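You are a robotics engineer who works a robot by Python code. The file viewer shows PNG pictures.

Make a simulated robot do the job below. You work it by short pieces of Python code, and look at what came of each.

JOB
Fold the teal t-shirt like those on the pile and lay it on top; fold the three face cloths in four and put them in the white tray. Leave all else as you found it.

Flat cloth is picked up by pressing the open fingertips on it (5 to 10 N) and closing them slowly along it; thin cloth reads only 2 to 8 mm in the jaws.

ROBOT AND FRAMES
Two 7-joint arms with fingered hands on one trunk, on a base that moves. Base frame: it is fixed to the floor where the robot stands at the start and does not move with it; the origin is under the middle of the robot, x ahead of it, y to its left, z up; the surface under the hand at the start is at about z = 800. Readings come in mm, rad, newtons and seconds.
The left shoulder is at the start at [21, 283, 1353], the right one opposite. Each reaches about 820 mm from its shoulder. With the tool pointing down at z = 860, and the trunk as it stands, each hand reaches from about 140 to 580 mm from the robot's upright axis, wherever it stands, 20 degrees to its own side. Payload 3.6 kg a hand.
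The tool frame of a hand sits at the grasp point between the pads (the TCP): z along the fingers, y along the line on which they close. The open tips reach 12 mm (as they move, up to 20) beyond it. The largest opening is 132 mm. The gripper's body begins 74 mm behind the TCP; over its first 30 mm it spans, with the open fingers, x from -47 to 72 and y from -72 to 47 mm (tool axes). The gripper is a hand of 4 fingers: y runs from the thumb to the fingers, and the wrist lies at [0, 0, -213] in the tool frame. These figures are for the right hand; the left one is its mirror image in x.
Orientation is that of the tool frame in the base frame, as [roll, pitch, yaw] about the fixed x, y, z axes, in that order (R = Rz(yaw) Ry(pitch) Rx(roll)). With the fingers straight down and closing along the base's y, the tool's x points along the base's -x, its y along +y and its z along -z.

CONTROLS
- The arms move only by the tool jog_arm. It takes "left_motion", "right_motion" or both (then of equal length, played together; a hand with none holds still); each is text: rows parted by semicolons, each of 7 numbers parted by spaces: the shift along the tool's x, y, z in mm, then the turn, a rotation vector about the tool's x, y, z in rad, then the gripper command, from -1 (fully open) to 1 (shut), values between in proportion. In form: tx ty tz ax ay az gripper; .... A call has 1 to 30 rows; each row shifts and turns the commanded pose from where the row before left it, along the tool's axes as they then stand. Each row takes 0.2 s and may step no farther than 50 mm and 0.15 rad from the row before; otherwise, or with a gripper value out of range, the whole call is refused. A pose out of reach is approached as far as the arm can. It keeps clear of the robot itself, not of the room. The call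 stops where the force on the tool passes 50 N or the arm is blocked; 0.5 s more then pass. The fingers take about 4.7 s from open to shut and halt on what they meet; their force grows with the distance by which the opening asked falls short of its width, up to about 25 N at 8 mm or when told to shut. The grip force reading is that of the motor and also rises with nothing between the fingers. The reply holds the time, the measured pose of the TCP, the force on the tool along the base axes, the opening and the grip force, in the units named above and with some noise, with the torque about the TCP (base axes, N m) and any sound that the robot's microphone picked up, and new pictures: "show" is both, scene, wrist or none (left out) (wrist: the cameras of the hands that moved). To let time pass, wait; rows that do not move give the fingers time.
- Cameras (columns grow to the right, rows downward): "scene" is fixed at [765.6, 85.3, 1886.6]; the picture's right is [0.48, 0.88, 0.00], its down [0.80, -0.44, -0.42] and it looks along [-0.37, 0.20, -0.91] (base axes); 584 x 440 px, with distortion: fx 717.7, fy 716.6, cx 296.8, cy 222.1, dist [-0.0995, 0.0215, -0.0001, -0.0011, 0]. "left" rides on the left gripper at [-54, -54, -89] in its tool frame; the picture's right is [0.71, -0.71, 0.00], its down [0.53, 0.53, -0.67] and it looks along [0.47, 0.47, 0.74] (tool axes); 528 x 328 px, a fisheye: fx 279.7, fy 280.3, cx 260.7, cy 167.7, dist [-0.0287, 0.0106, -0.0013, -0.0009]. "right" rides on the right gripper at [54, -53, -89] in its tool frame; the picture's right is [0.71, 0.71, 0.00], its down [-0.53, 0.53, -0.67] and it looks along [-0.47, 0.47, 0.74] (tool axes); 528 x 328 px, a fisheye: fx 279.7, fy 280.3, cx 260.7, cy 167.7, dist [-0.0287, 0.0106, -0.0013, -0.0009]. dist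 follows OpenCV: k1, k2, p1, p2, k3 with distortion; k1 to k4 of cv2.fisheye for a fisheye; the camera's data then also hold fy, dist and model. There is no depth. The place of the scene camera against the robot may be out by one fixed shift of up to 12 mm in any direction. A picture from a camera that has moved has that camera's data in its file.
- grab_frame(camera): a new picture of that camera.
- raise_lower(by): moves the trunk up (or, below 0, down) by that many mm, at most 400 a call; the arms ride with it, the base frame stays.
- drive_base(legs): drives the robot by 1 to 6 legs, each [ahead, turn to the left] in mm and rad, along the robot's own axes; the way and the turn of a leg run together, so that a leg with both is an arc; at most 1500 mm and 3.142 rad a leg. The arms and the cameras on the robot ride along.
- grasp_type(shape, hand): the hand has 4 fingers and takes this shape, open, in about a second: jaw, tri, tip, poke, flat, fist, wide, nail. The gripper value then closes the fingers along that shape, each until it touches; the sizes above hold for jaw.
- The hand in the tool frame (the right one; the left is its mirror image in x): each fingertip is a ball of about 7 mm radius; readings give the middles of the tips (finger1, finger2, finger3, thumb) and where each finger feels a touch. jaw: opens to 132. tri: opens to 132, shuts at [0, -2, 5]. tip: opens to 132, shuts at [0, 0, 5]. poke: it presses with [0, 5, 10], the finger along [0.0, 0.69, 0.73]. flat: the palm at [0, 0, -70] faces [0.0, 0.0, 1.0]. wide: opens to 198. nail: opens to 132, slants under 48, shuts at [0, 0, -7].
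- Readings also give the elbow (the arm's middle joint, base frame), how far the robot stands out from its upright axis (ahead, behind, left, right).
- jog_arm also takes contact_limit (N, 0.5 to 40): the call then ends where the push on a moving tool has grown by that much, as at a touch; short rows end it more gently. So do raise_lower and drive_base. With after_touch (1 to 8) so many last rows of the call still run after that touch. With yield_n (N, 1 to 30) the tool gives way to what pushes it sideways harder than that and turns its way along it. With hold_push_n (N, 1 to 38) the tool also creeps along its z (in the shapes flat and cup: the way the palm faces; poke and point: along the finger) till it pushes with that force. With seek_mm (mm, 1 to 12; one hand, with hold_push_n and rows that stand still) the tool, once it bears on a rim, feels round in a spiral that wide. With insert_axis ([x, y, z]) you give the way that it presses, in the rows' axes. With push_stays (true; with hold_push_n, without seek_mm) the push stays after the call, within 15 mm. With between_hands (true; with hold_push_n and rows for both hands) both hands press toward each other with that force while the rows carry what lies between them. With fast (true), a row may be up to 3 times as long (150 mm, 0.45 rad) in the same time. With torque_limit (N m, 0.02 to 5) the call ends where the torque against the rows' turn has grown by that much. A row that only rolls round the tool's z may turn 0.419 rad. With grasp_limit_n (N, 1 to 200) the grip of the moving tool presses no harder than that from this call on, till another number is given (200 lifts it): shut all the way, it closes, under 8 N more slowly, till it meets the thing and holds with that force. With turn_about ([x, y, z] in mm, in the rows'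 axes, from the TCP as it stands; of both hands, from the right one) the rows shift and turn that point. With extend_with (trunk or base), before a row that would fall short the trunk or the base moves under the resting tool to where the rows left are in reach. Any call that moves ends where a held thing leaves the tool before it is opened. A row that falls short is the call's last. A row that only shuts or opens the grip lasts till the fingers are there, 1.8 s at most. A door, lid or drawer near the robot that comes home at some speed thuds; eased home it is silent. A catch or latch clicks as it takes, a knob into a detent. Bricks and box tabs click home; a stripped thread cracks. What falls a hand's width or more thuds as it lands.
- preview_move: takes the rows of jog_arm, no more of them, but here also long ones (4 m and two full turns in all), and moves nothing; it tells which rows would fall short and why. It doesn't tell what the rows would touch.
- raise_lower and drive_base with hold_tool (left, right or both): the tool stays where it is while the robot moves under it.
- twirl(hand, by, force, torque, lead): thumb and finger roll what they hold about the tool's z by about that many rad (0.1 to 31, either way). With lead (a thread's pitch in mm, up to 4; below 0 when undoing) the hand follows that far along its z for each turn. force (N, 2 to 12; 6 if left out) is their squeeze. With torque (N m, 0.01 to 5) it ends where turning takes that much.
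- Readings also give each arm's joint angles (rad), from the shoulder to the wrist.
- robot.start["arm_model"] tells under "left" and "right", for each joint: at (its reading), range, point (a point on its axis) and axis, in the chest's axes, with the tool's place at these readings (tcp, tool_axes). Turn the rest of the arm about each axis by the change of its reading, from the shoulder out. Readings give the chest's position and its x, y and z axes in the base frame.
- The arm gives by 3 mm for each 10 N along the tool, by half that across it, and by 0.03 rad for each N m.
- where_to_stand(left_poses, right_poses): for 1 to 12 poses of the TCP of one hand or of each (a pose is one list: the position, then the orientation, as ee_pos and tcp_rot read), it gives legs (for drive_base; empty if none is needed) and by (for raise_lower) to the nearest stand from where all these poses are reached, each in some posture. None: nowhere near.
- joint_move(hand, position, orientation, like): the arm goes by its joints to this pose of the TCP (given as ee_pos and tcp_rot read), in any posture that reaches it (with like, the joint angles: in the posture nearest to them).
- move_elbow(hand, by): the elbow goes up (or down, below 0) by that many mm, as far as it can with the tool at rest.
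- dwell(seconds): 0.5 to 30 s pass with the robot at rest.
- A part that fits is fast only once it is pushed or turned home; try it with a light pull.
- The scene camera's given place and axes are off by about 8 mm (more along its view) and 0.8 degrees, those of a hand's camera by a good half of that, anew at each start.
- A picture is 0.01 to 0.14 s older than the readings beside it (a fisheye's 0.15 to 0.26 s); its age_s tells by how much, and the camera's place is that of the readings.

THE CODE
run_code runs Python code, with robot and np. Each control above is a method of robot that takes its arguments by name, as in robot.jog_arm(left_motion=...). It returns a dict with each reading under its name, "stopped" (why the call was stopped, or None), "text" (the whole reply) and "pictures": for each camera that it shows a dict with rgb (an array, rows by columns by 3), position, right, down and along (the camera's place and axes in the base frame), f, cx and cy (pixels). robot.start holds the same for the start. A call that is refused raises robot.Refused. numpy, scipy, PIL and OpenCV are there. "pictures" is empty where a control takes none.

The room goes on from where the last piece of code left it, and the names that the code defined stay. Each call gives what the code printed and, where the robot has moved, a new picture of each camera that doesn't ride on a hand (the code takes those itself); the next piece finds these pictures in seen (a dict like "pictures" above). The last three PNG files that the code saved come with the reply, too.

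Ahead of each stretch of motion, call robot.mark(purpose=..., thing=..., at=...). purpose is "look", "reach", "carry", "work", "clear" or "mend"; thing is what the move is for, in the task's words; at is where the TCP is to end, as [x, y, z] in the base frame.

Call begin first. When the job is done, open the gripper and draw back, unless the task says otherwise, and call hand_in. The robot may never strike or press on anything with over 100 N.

Request:
begin()

```text
The code runs in /workdir/runs/start0.
time_s: 0.0
left_ee_pos: [325.9, 421.4, 980.9]
left_tcp_rot: [3.141, 0.002, 3.14]
left_wrist_force: [0.0, 0.0, 0.0]
left_torque: [0.0, 0.0, 0.0]
left_opening: 132.0
left_grasp_force: 0.0
left_shape: jaw
left_fingertips: [[-72.2, 0.0, 4.4], [-0.5, 72.9, 4.8], [72.2, -0.3, 5.0], [-0.1, -73.5, 5.6]]
left_joint angles: [0.073, 1.07, -0.291, 2.023, 1.033, -1.611, 2.122]
left_elbow: [66.0, 551.9, 1197.9]
right_ee_pos: [418.7, 48.6, 998.3]
right_tcp_rot: [3.141, 0.0, 3.135]
right_wrist_force: [0.0, 0.0, 0.0]
right_torque: [0.0, 0.0, 0.0]
right_opening: 132.0
right_grasp_force: 0.2
right_shape: jaw
right_fingertips: [[72.4, -0.3, 4.5], [-0.4, 72.0, 5.5], [-71.7, -0.3, 5.4], [-0.2, -72.9, 4.2]]
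right_joint angles: [1.272, 0.119, -1.349, 1.236, 1.262, -1.429, -0.211]
right_elbow: [330.1, -222.9, 1262.0]
trunk travel left (down, up): [-628.0, 47.0]
robot x, y, heading: [-0.3, 1.9, -0.003]
stands out: [500.0, 250.0, 630.0, 350.0]
chest position: [1.3, 0.1, 1351.3]
chest axes: [[1.0, 0.0, -0.0014], [0.0, 1.0, -0.0001], [0.0014, 0.0001, 1.0]]
at 0 s; pictures: scene
```

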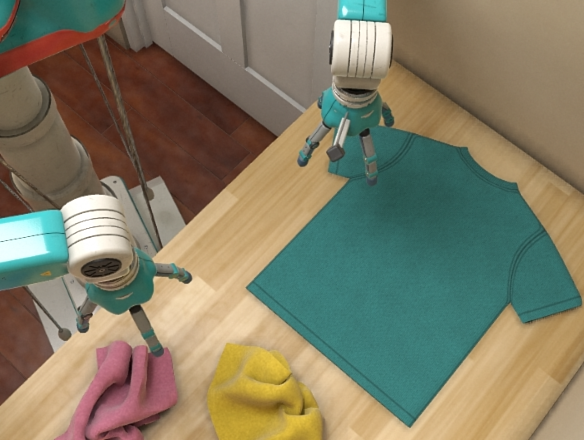

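```python
import numpy as np, cv2, json
from PIL import Image
print(robot.start.keys())
for k,v in robot.start.items():
    if k not in ('pictures','text'): print(k, v)
pics={}
for c in ['scene','left','right']:
    r=robot.grab_frame(camera=c)
    p=r['pictures'][c]
    pics[c]=p
    print(c,{k:v for k,v in p.items() if k!='rgb'})
    im=Image.fromarray(p['rgb']); im=im.resize((im.width*2,im.height*2),Image.LANCZOS); im.save(f'{c}0.png')
```

```text
dict_keys(['stopped', 'text', 'time_s', 'left_ee_pos', 'left_tcp_rot', 'left_wrist_force', 'left_torque', 'left_opening', 'left_grasp_force', 'left_shape', 'left_fingertips', 'left_joint angles', 'left_elbow', 'right_ee_pos', 'right_tcp_rot', 'right_wrist_force', 'right_torque', 'right_opening', 'right_grasp_force', 'right_shape', 'right_fingertips', 'right_joint angles', 'right_elbow', 'trunk travel left (down, up)', 'robot x, y, heading', 'stands out', 'chest position', 'chest axes', 'pictures', 'arm_model'])
stopped None
time_s 0.0
left_ee_pos [325.9, 421.4, 980.9]
left_tcp_rot [3.141, 0.002, 3.14]
left_wrist_force [0.0, 0.0, 0.0]
left_torque [0.0, 0.0, 0.0]
left_opening 132.0
left_grasp_force 0.0
left_shape jaw
left_fingertips [[-72.2, 0.0, 4.4], [-0.5, 72.9, 4.8], [72.2, -0.3, 5.0], [-0.1, -73.5, 5.6]]
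left_joint angles [0.073, 1.07, -0.291, 2.023, 1.033, -1.611, 2.122]
left_elbow [66.0, 551.9, 1197.9]
right_ee_pos [418.7, 48.6, 998.3]
right_tcp_rot [3.141, 0.0, 3.135]
right_wrist_force [0.0, 0.0, 0.0]
right_torque [0.0, 0.0, 0.0]
right_opening 132.0
right_grasp_force 0.2
right_shape jaw
right_fingertips [[72.4, -0.3, 4.5], [-0.4, 72.0, 5.5], [-71.7, -0.3, 5.4], [-0.2, -72.9, 4.2]]
right_joint angles [1.272, 0.119, -1.349, 1.236, 1.262, -1.429, -0.211]
right_elbow [330.1, -222.9, 1262.0]
trunk travel left (down, up) [-628.0, 47.0]
robot x, y, heading [-0.3, 1.9, -0.003]
stands out [500.0, 250.0, 630.0, 350.0]
chest position [1.3, 0.1, 1351.3]
chest axes [[1.0, 0.0, -0.0014], [0.0, 1.0, -0.0001], [0.0014, 0.0001, 1.0]]
arm_model {'left': {'at': [0.07313, 1.07041, -0.2906, 2.02284, 1.03306, -1.61146, 2.12267], 'range': [[-1.15192, 2.96706], [-0.40143, 2.56563], [-2.56563, 2.56563], [0.03491, 2.51327], [-2.86234, 2.86234], [-2.00713, 2.00713], [-3.00197, 3.00197]], 'point': [[19.0, 214.5, 1.5], [20.5, 282.5, 1.6], [25.4, 364.6, -43.1], [65.3, 551.5, -152.8], [157.3, 524.0, -163.7], [323.7, 421.1, -155.1], [323.9, 421.2, -210.1]], 'axis': [[0.0002, -0.9553, -0.2956], [0.9973, -0.0216, 0.0706], [-0.0528, -0.8769, 0.4778], [-0.2364, -0.4539, -0.8591], [-0.8497, 0.5254, -0.0438], [-0.5259, -0.8506, -0.0022], [-0.0038, -0.0002, 1.0]], 'slides': [False, False, False, False, False, False, False], 'tcp': [324.5, 421.2, -368.0], 'tool_axes': [[-1.0, 0.0018, -0.0038], [0.0018, 1.0, 0.0002], [0.0038, 0.0002, -1.0]]}, 'right': {'at': [1.27165, 0.11956, -1.34827, 1.23499, 1.2617, -1.4303, -0.21066], 'range': [[-1.15192, 2.96706], [-0.40143, 2.56563], [-2.56563, 2.56563], [0.03491, 2.51327], [-2.86234, 2.86234], [-2.00713, 2.00713], [-3.00197, 3.00197]], 'point': [[19.0, -214.7, 1.5],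 [38.2, -278.5, 15.0], [126.2, -270.5, -15.8], [328.6, -222.7, -88.6], [375.2, -140.8, -110.2], [417.0, 48.6, -137.6], [417.0, 48.6, -192.6]], 'axis': [[-0.0002, -0.9554, 0.2955], [-0.294, -0.2823, -0.9132], [0.9403, 0.0858, -0.3293], [0.3245, 0.0646, 0.9437], [0.2134, 0.967, -0.1395], [0.9765, -0.2153, 0.0013], [0.0013, 0.0002, -1.0]], 'slides': [False, False, False, False, False, False, False], 'tcp': [417.2, 48.6, -350.5], 'tool_axes': [[-1.0, 0.0064, -0.0013], [0.0064, 1.0, 0.0002], [0.0013, 0.0002, -1.0]]}}
scene {'position': array([ 765.6,   85.3, 1886.6]), 'right': array([0.4825, 0.8759, 0.    ]), 'down': array([ 0.795 , -0.4379, -0.4198]), 'along': array([-0.3677,  0.2026, -0.9076]), 'f': 717.7, 'cx': 296.8, 'cy': 222.1, 'fy': 716.6, 'dist': array([-0.0995,  0.0215, -0.0001, -0.0011,  0.    ]), 'model': 'radial', 'age_s': 0.108}
left {'position': array([ 378.9,  366.4, 1070.1]), 'right': array([-7.085e-01, -7.057e-01, -5.000e-04]), 'down': array([-0.5259,  0.5275,  0.6671]), 'along': array([-0.4706,  0.4729, -0.745 ]), 'f': 279.7, 'cx': 260.7, 'cy': 167.7, 'fy': 280.3, 'dist': array([-0.0287,  0.0106, -0.0013, -0.0009]), 'model': 'fisheye', 'age_s': 0.158}
right {'position': array([ 364.2,   -4.2, 1087.5]), 'right': array([-7.028e-01,  7.114e-01, -1.000e-04]), 'down': array([0.5298, 0.5235, 0.6673]), 'along': array([ 0.4748,  0.469 , -0.7448]), 'f': 279.7, 'cx': 260.7, 'cy': 167.7, 'fy': 280.3, 'dist': array([-0.0287,  0.0106, -0.0013, -0.0009]), 'model': 'fisheye', 'age_s': 0.208}
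at 0 s; pictures: scene0.png, left0.png, right0.png
```

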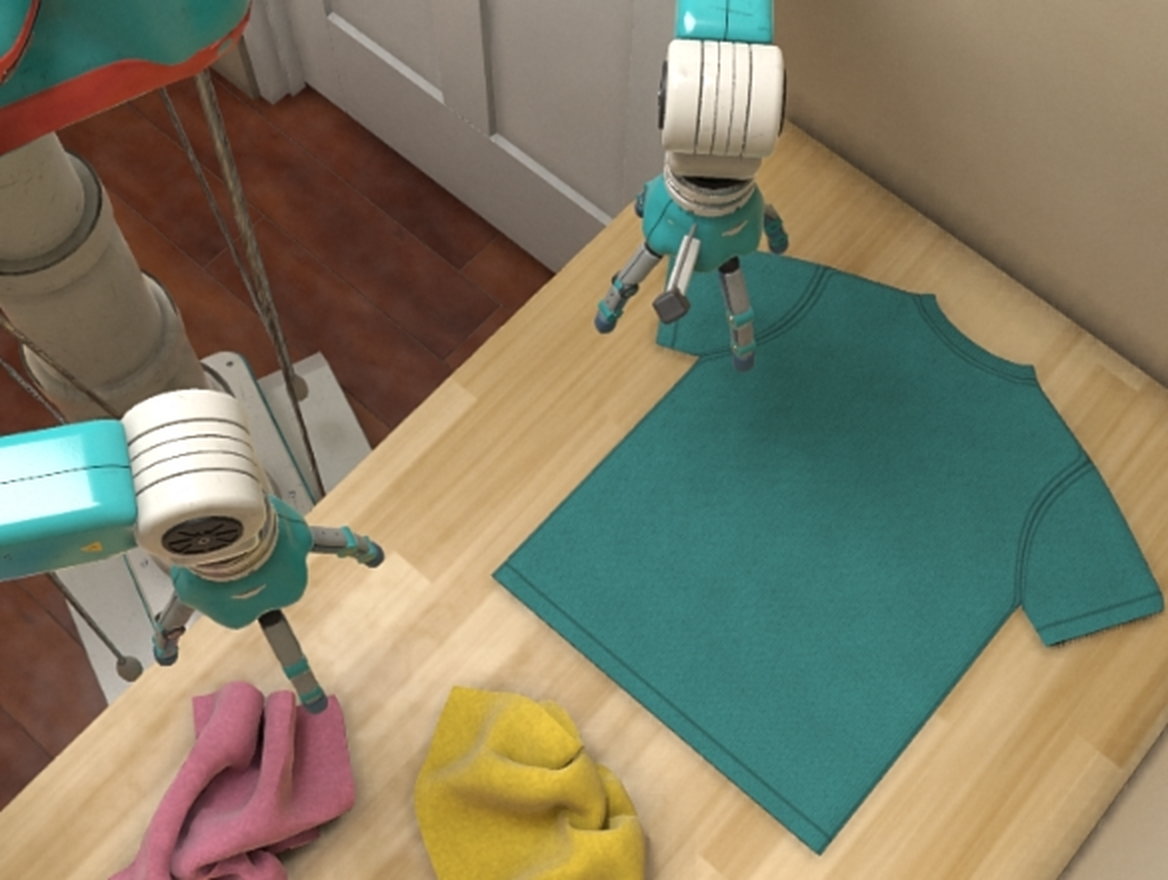

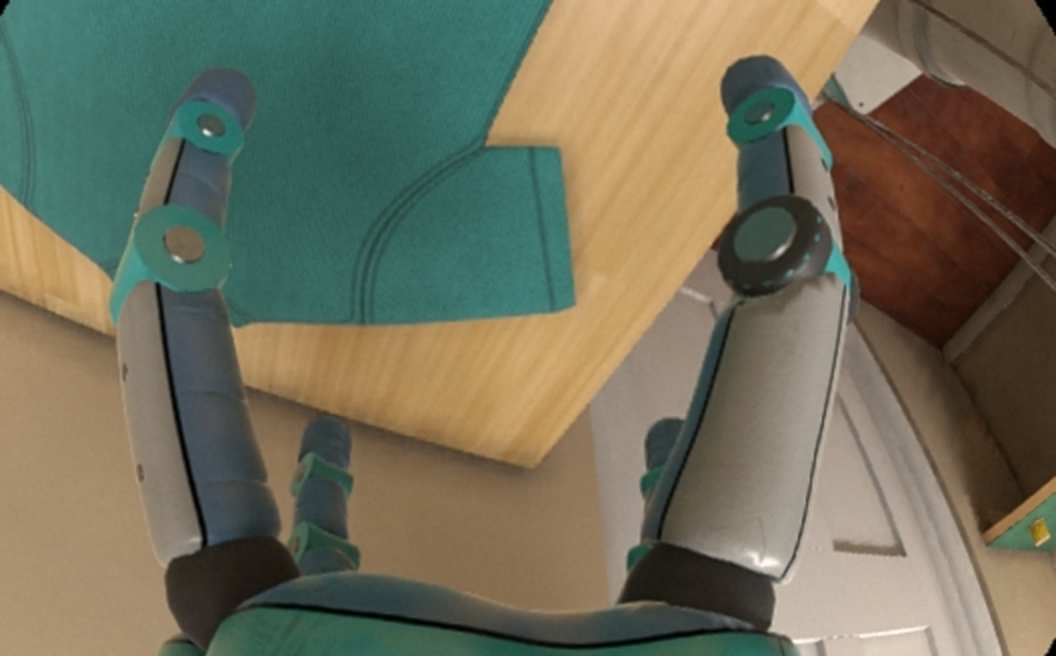

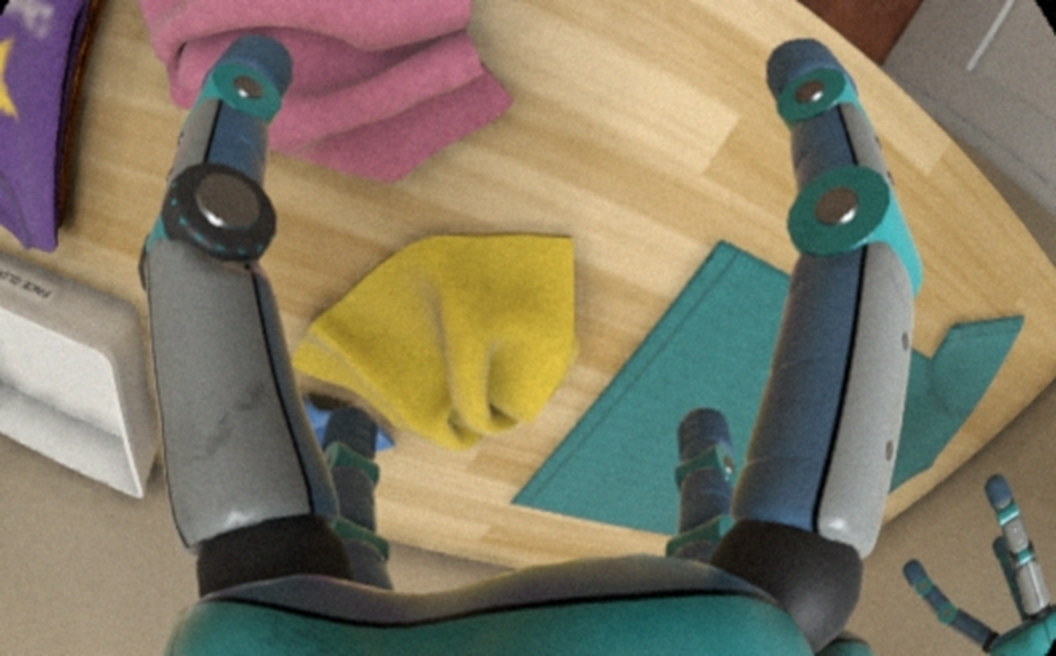

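```python
from scipy.spatial.transform import Rotation as Rot
from PIL import ImageDraw
def project(p,P):
    P=np.asarray(P,float); sh=P.shape[:-1]; P=P.reshape(-1,3)-p['position']
    x=P@p['right']; y=P@p['down']; z=P@p['along']
    d=p['dist']
    if p['model']=='fisheye':
        r=np.hypot(x,y); th=np.arctan2(r,z)
        thd=th*(1+d[0]*th**2+d[1]*th**4+d[2]*th**6+d[3]*th**8)
        s=thd/np.maximum(r,1e-9); u=x*s; v=y*s
        bad=th>1.45
    else:
        a=x/z;b=y/z;r2=a*a+b*b
        k=1+d[0]*r2+d[1]*r2**2+d[4]*r2**3
        u=a*k+2*d[2]*a*b+d[3]*(r2+2*a*a); v=b*k+d[2]*(r2+2*b*b)+2*d[3]*a*b
        bad=(z<=0)|(r2>1)
    U=np.stack([u*p['f']+p['cx'],v*p['fy']+p['cy']],-1); U[bad]=-1e4
    return U.reshape(sh+(2,))
def ray(p,uv):
    K=np.array([[p['f'],0,p['cx']],[0,p['fy'],p['cy']],[0,0,1]])
    uv=np.array(uv,float).reshape(-1,1,2)
    if p['model']=='fisheye':
        a=(uv[:,0,0]-p['cx'])/p['f']; b=(uv[:,0,1]-p['cy'])/p['fy']; thd=np.hypot(a,b); th=thd.copy(); d=p['dist']
        for _ in range(30): th=thd/(1+d[0]*th**2+d[1]*th**4+d[2]*th**6+d[3]*th**8)
        s=np.sin(th)/np.maximum(thd,1e-9)
        D=np.outer(a*s,p['right'])+np.outer(b*s,p['down'])+np.outer(np.cos(th),p['along'])
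    else:
        n=cv2.undistortPoints(uv,K,np.array(p['dist']))[:,0]
        D=np.outer(n[:,0],p['right'])+np.outer(n[:,1],p['down'])+p['along']
    return D/np.linalg.norm(D,axis=1,keepdims=True)
def unproj(p,uv,z=800):
    D=ray(p,uv); t=(z-p['position'][2])/D[:,2]
    return p['position']+D*t[:,None]
def ortho(p,xr=(100,950),yr=(-700,800),z=800,s=1.0,grid=50,name=None):
    # picture: up = +x, left = +y
    xs=np.arange(xr[1],xr[0],-1/s); ys=np.arange(yr[1],yr[0],-1/s)
    X,Y=np.meshgrid(xs,ys,indexing='ij')
    U=project(p,np.stack([X,Y,np.full_like(X,z)],-1)).astype(np.float32)
    im=cv2.remap(p['rgb'],U[...,0],U[...,1],cv2.INTER_CUBIC)
    if name:
        I=Image.fromarray(im); d=ImageDraw.Draw(I,'RGBA')
        if grid:
            for x in range(int(np.ceil(xr[0]/grid))*grid,int(xr[1])+1,grid):
                r=(xr[1]-x)*s; d.line([(0,r),(I.width,r)],fill=(255,255,255,70 if x%100 else 120)); d.text((2,r-11),str(x),fill=(255,0,0,255))
            for y in range(int(np.ceil(yr[0]/grid))*grid,int(yr[1])+1,grid):
                c=(yr[1]-y)*s; d.line([(c,0),(c,I.height)],fill=(255,255,255,70 if y%100 else 120)); d.text((c+2,2),str(y),fill=(255,0,0,255))
        I.save(name)
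    return im
def big(p,name,k=2,box=None):
    im=Image.fromarray(p['rgb'])
    if box: im=im.crop(box)
    im.resize((int(im.width*k),int(im.height*k)),Image.LANCZOS).save(name)
ortho(pics['scene'],name='o1.png'); ortho(pics['left'],name='o2.png'); ortho(pics['right'],name='o3.png')
```

```text
at 0 s; pictures: o1.png, o2.png, o3.png
```

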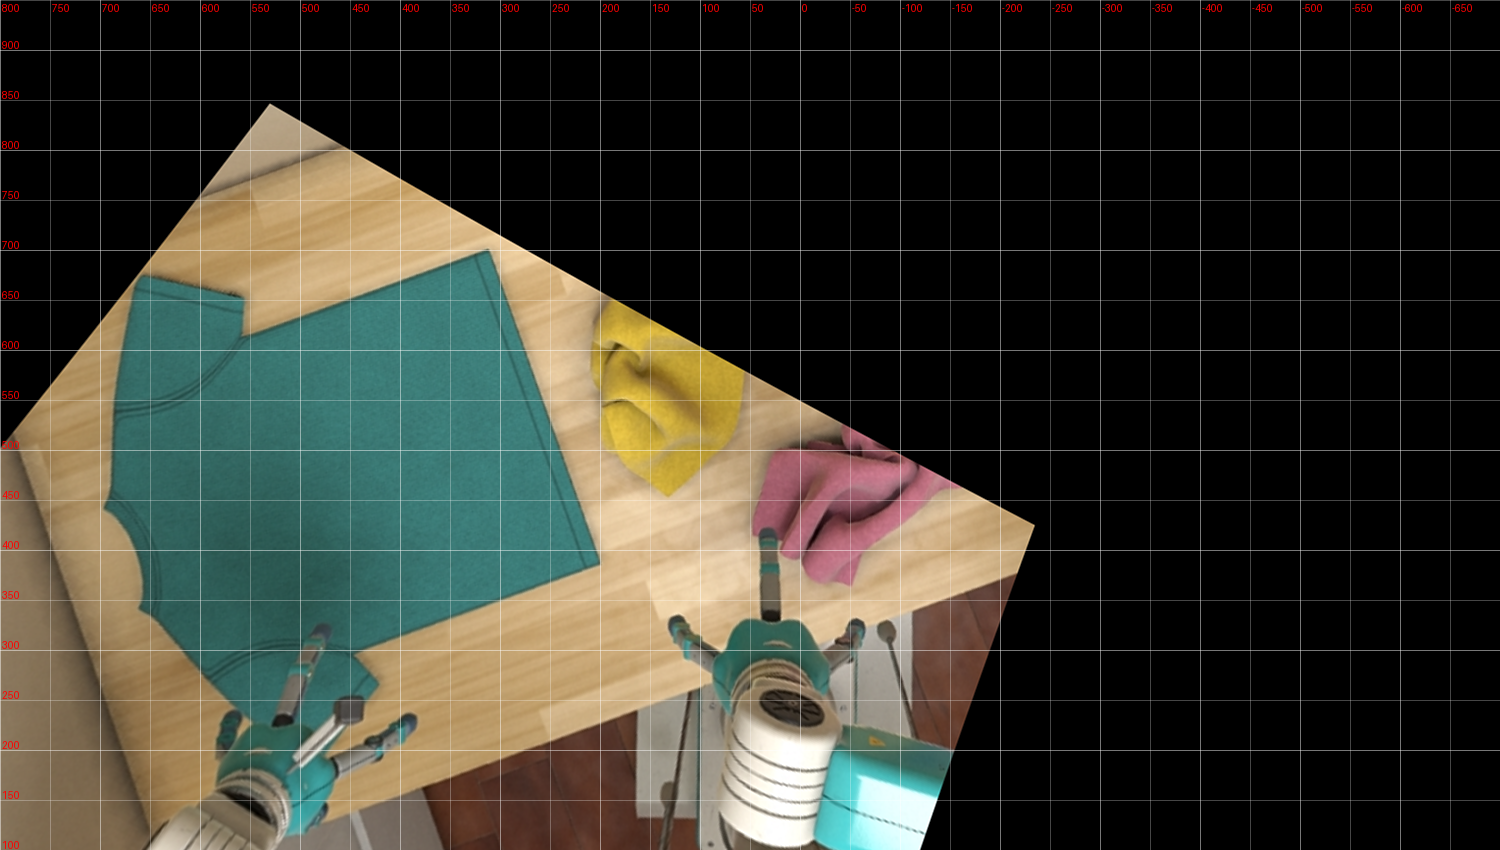

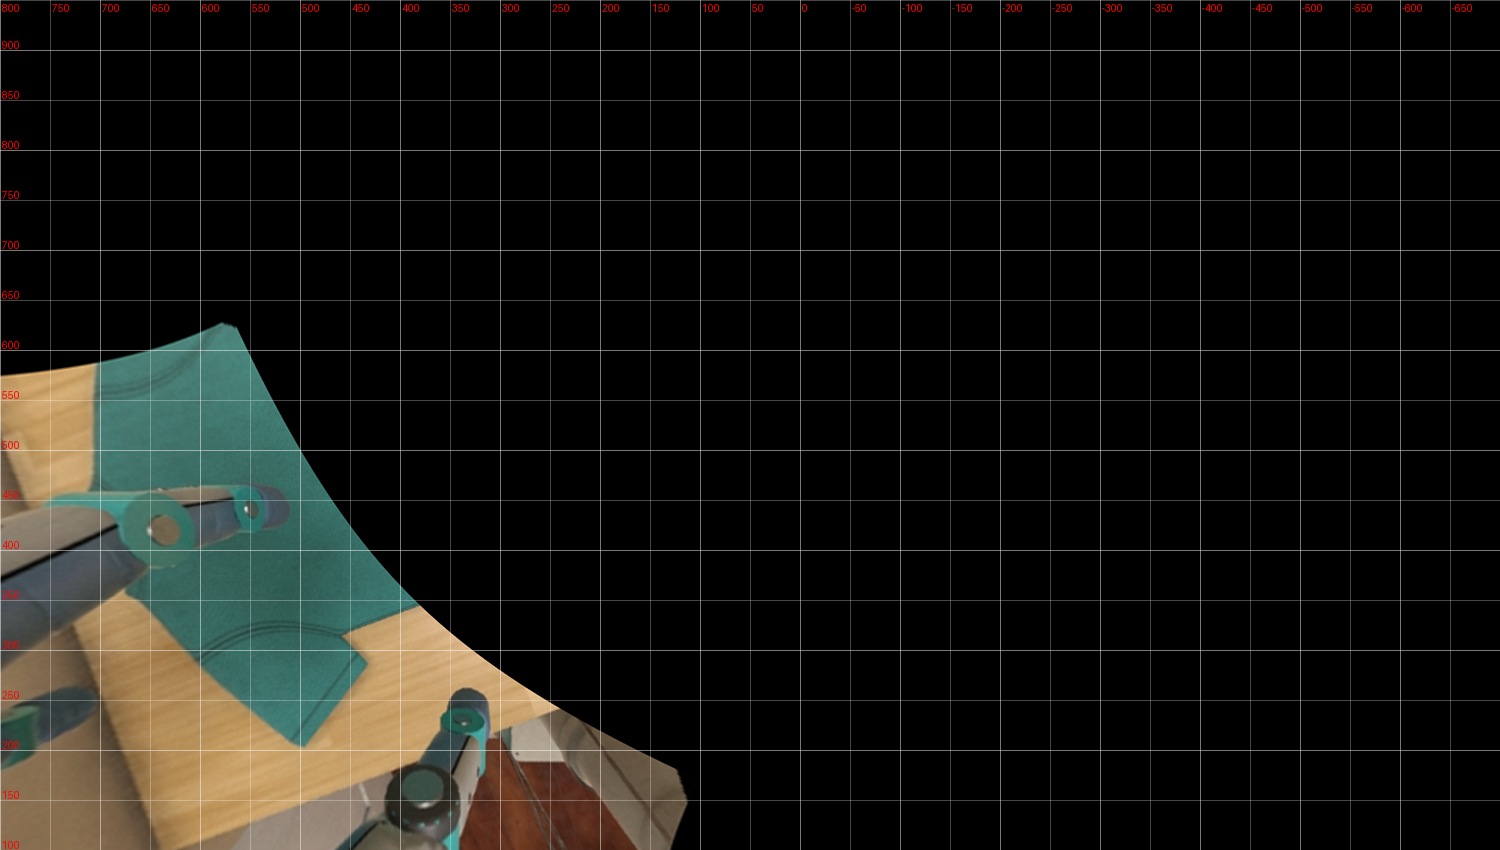

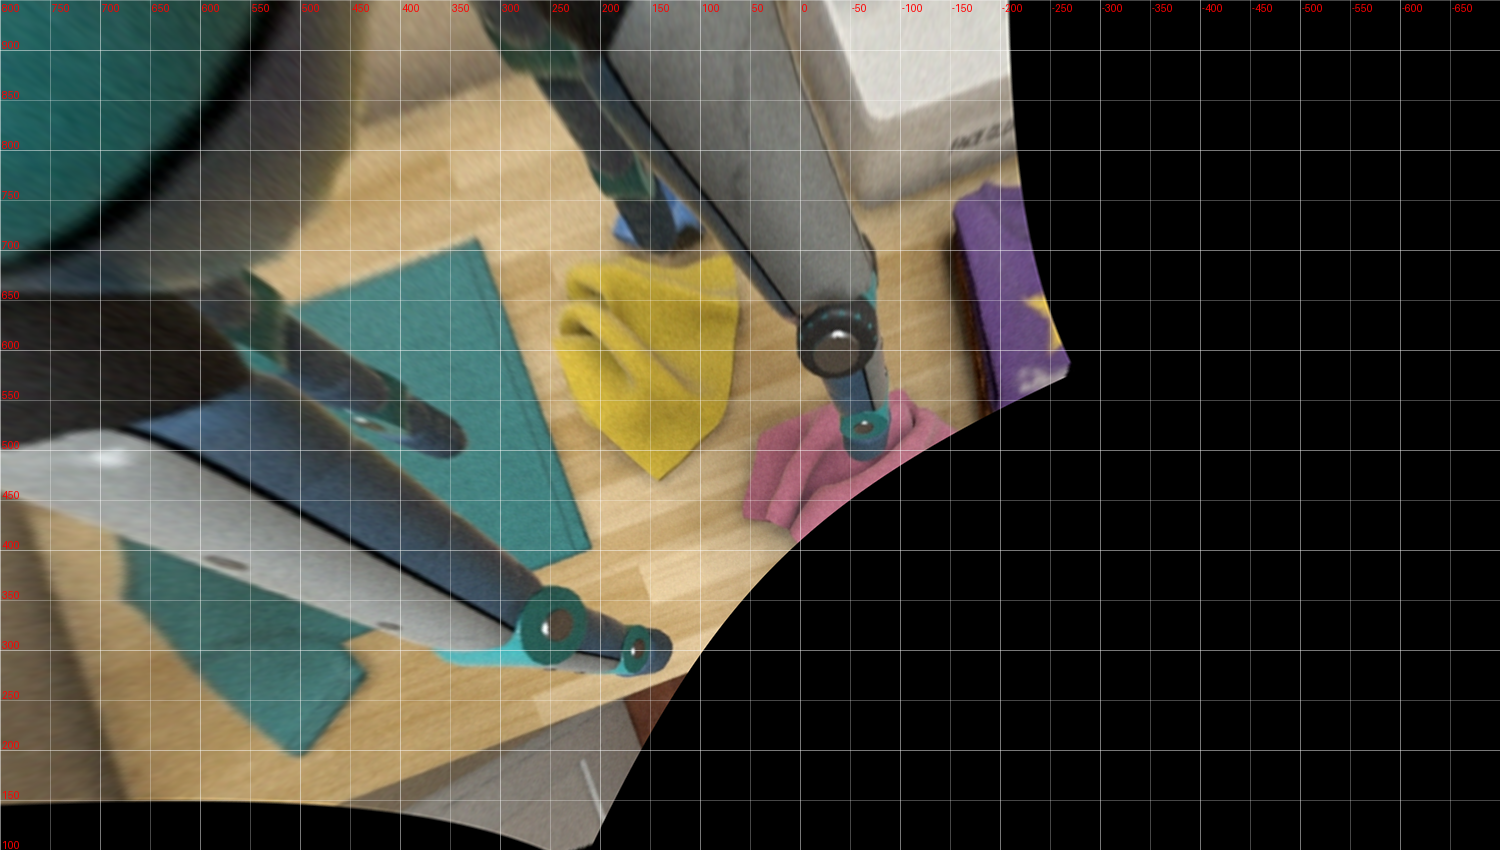

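```python
def Rm(rpy): return Rot.from_euler('xyz',rpy).as_matrix()
def tips(r,h):
    return np.array(r[h+'_ee_pos'])+np.array(r[h+'_fingertips'])@Rm(r[h+'_tcp_rot']).T
S=robot.start
p=pics['scene']
k=3
I=Image.fromarray(p['rgb']).resize((584*k,440*k),Image.LANCZOS); d=ImageDraw.Draw(I)
for h in ['left','right']:
    U=project(p,tips(S,h)); print(h,U.round(1))
    for u in U:
        c=(u+0.5)*k; d.ellipse([c[0]-3,c[1]-3,c[0]+3,c[1]+3],outline='red')
I.crop((800,200,1350,700)).resize((1100,1000),Image.LANCZOS).save('a.png')
I.crop((150,650,700,1150)).resize((1100,1000),Image.LANCZOS).save('b.png')
print('door/floor',unproj(p,[(155,44),(277,137)],0))
print('base',unproj(p,[(160,176),(186,224),(125,190),(53,352),(32,290)],20))
I.save('c.png')
```

```text
left [[378.2 182.3]
 [394.5 124.8]
 [328.  108.8]
 [309.1 165.8]]
right [[122.1 264.9]
 [193.8 286.1]
 [166.2 358.1]
 [ 92.2 335.8]]
door/floor [[-7.94350891e+02  4.09479911e+02  2.27373675e-13]
 [-2.80477203e+02  5.92302186e+02  0.00000000e+00]]
base [[-318.32827211  219.60810896   20.        ]
 [-138.64636923  220.78984068   20.        ]
 [-325.72805515  109.62311109   20.        ]
 [  30.77823465 -254.94381715   20.        ]
 [-163.26114113 -243.40615331   20.        ]]
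at 0 s; pictures: a.png, b.png, c.png
```

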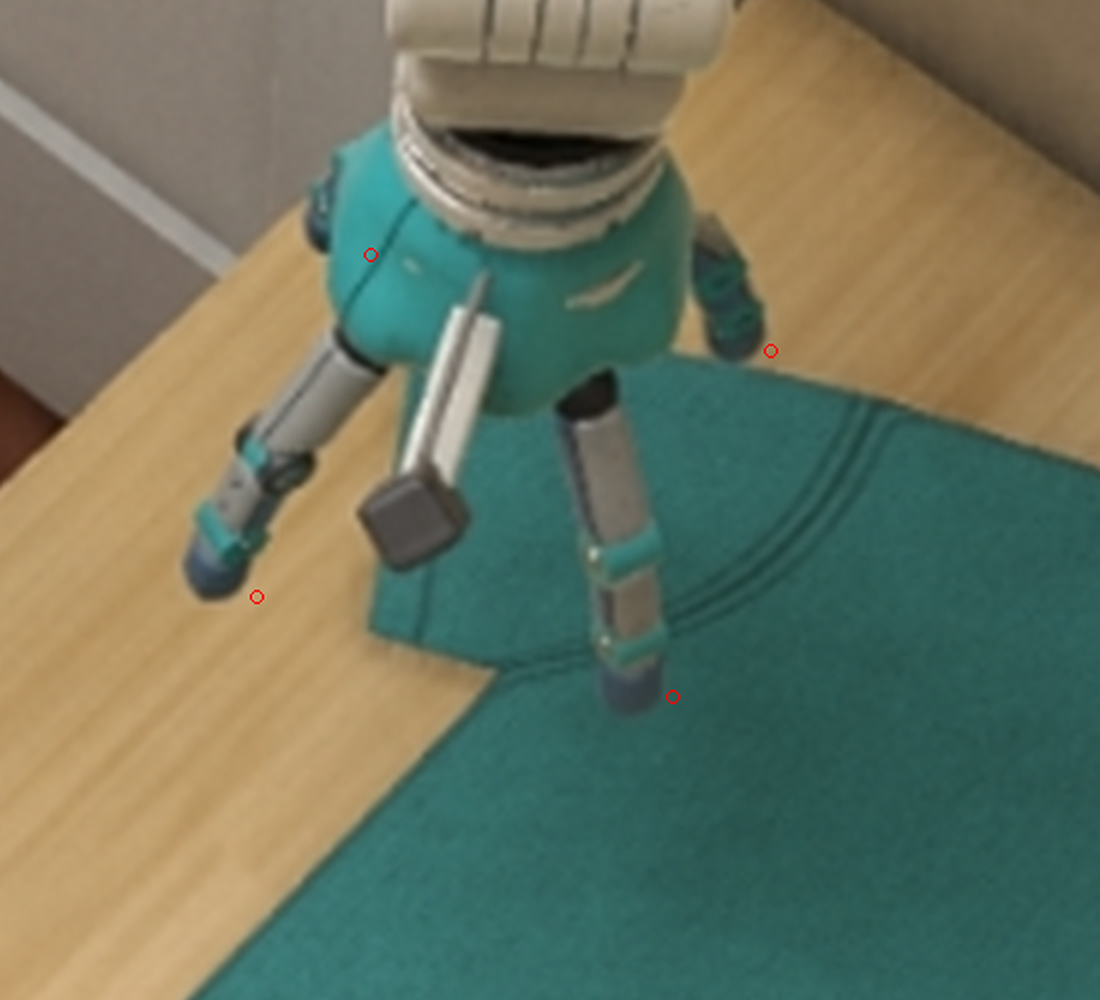

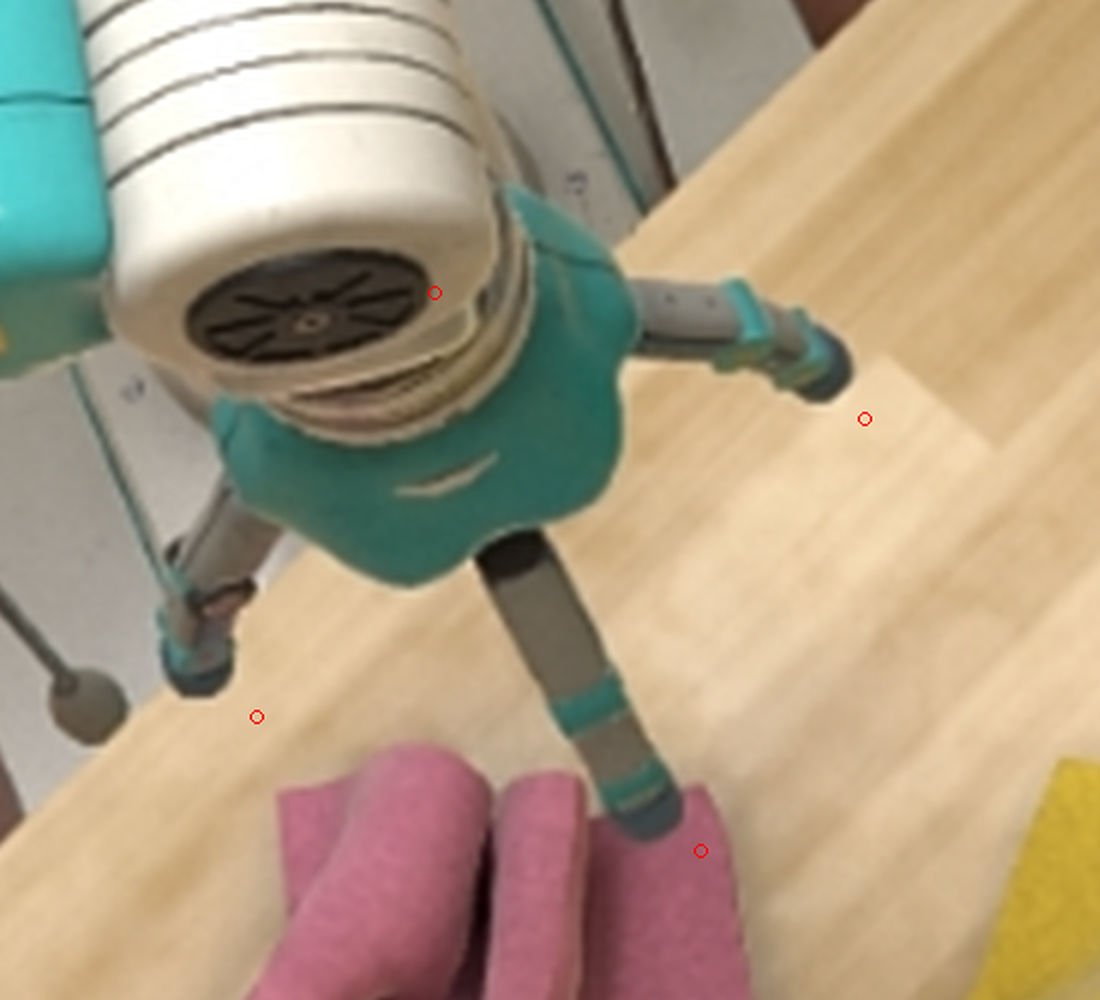

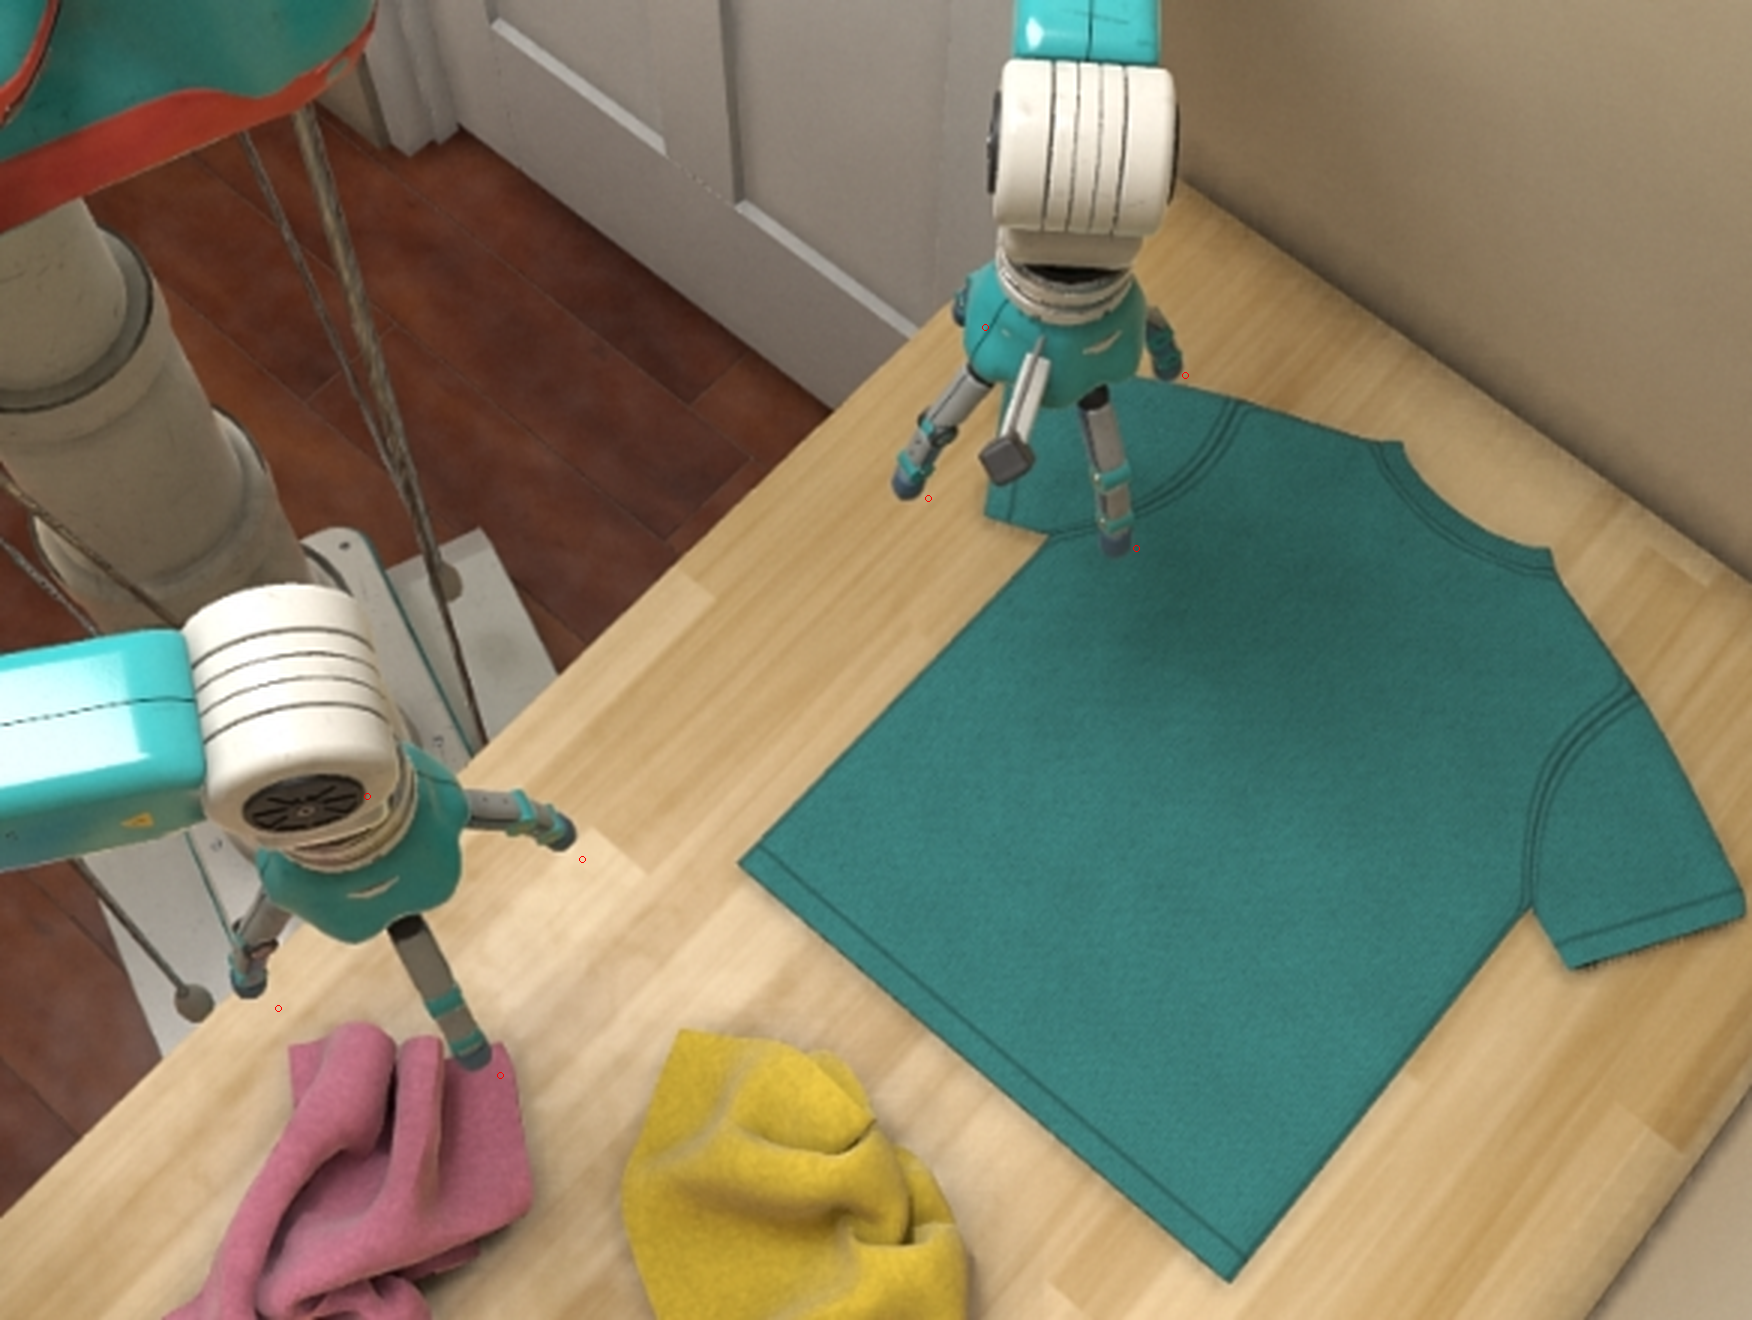

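```python
from scipy.optimize import least_squares
from scipy.spatial.transform import Slerp
import copy
calib=[]  # (3D point, pixel)
TL=tips(S,'left'); TR=tips(S,'right')
for P,u in [(TL[0],(371.2,180.5)),(TL[1],(388.7,122.0)),(TL[3],(301.8,161.5)),(TR[1],(186.5,278.2)),(TR[2],(157.5,351.2)),(TR[3],(82.3,327.5))]:
    calib.append((P,np.array(u),1.5))
scene0={k:v for k,v in pics['scene'].items() if k!='rgb'}
def adj(p,x):
    q=dict(p); R=Rot.from_rotvec(x[3:6]).as_matrix()
    q['position']=p['position']+x[:3]
    for k in ['right','down','along']: q[k]=R@p[k]
    return q
def fit_scene():
    def res(x):
        q=adj(scene0,x)
        return np.concatenate([((project(q,P)-u)/s) for P,u,s in calib]+[x[:3]/10,x[3:]/0.012])
    r=least_squares(res,np.zeros(6)); return r.x,r.fun
xs_,f_=fit_scene(); print(xs_.round(4),f_.round(1))
def SC(p=None):
    p=p or seen['scene']; q=adj(scene0,xs_); q['rgb']=p['rgb']; return q
last=S
def pose(h,r=None):
    r=r or last
    return np.array(r[h+'_ee_pos'],float),Rm(r[h+'_tcp_rot'])
R_DOWN=np.diag([-1.,1.,-1.])
def Rz(a): return Rot.from_rotvec([0,0,a]).as_matrix()
def Rax(ax,a): ax=np.array(ax,float); return Rot.from_rotvec(ax/np.linalg.norm(ax)*a).as_matrix()
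def to_rows(p0,R0,seq):
    rows=[];p,R=p0,R0
    for (q,Q,g) in seq:
        t=R.T@(np.array(q)-p); w=Rot.from_matrix(R.T@Q).as_rotvec()
        rows.append(' '.join(f'{v:.3f}' for v in t)+' '+' '.join(f'{v:.5f}' for v in w)+f' {g:.4f}')
        p,R=np.array(q,float),Q
    return '; '.join(rows)
def ease(n,k=0.6):
    t=np.arange(1,n+1)/n
    return (1-k)*t+k*(0.5-0.5*np.cos(np.pi*t))
def line(p0,R0,p1,R1,g,n=None,step=40,astep=0.12,k=0.5,g0=None):
    p0=np.array(p0,float);p1=np.array(p1,float)
    w=Rot.from_matrix(R0.T@R1).as_rotvec()
    if n is None: n=int(np.ceil(max(np.linalg.norm(p1-p0)/step,np.linalg.norm(w)/astep,1)*(1+0.57*k)))
    return [(p0+(p1-p0)*s,R0@Rot.from_rotvec(w*s).as_matrix(),g if g0 is None else g0+(g-g0)*s) for s in ease(n,k)]
def brief(r,hs=('left','right')):
    print('t',r['time_s'],'stopped:',r['stopped'])
    for h in hs: print(' ',h,r[h+'_ee_pos'],r[h+'_tcp_rot'],'F',r[h+'_wrist_force'],'open',r[h+'_opening'],'gf',r[h+'_grasp_force'],'elbow',r[h+'_elbow'])
def jog(L=None,R=None,quiet=False,**kw):
    global last
    a={}
    if L: a['left_motion']=to_rows(*pose('left'),L)
    if R: a['right_motion']=to_rows(*pose('right'),R)
    r=robot.jog_arm(**a,**kw); last=r
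    if not quiet: brief(r,[h for h,s in (('left',L),('right',R)) if s])
    return r
def prev(L=None,R=None):
    a={}
    if L: a['left_motion']=to_rows(*pose('left'),L)
    if R: a['right_motion']=to_rows(*pose('right'),R)
    r=robot.preview_move(**a); return r
seq=line(*pose('right'),[450,-220,1060],Rz(-0.95)@R_DOWN,-1)
print(len(seq),prev(R=seq)['text'])
```

```text
[ 6.214   0.0652  0.3693  0.0103 -0.0076  0.0101] [ 0.  -1.  -0.2  0.1  0.5  0.  -0.6  0.9 -0.4 -0.2  0.7  0.1  0.6  0.
  0.   0.9 -0.6  0.8]
11 every row is in reach
right fingertips at the last pose, as now bent (base frame): [[407.0, -161.0, 1056.0], [508.0, -178.0, 1056.0], [491.0, -278.0, 1056.0], [390.0, -262.0, 1056.0]]
at 0 s; pictures: scene
```

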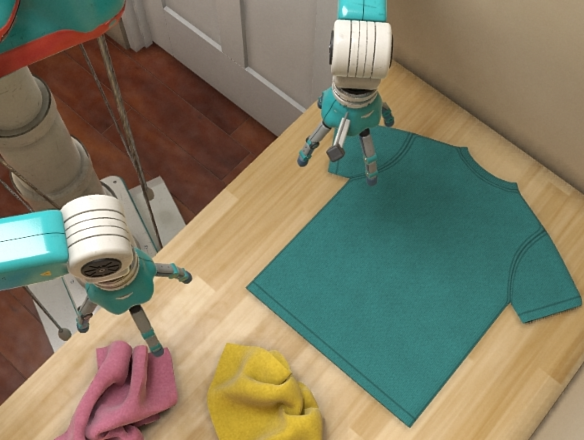

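```python
tgt=[480,-235,1040]
robot.mark(purpose='look',thing='pile of folded t-shirts',at=tgt)
seq=line(*pose('right'),tgt,Rz(-0.95)@R_DOWN,-1)
r=jog(R=seq)
def grab(c):
    p=robot.grab_frame(camera=c)['pictures'][c]
    return p
pr1=grab('right'); big(pr1,'a.png',3)
ortho(pr1,xr=(350,1050),yr=(-750,250),z=830,s=1.4,name='b.png')
```

```text
t 3.3 stopped: None
  right [479.1, -234.2, 1041.8] [3.14, -0.004, 2.19] F [-0.1, -0.2, -0.2] open 132.0 gf 0.1 elbow [289.0, -451.9, 1288.8]
at 3 s; pictures: scene, a.png, b.png
```

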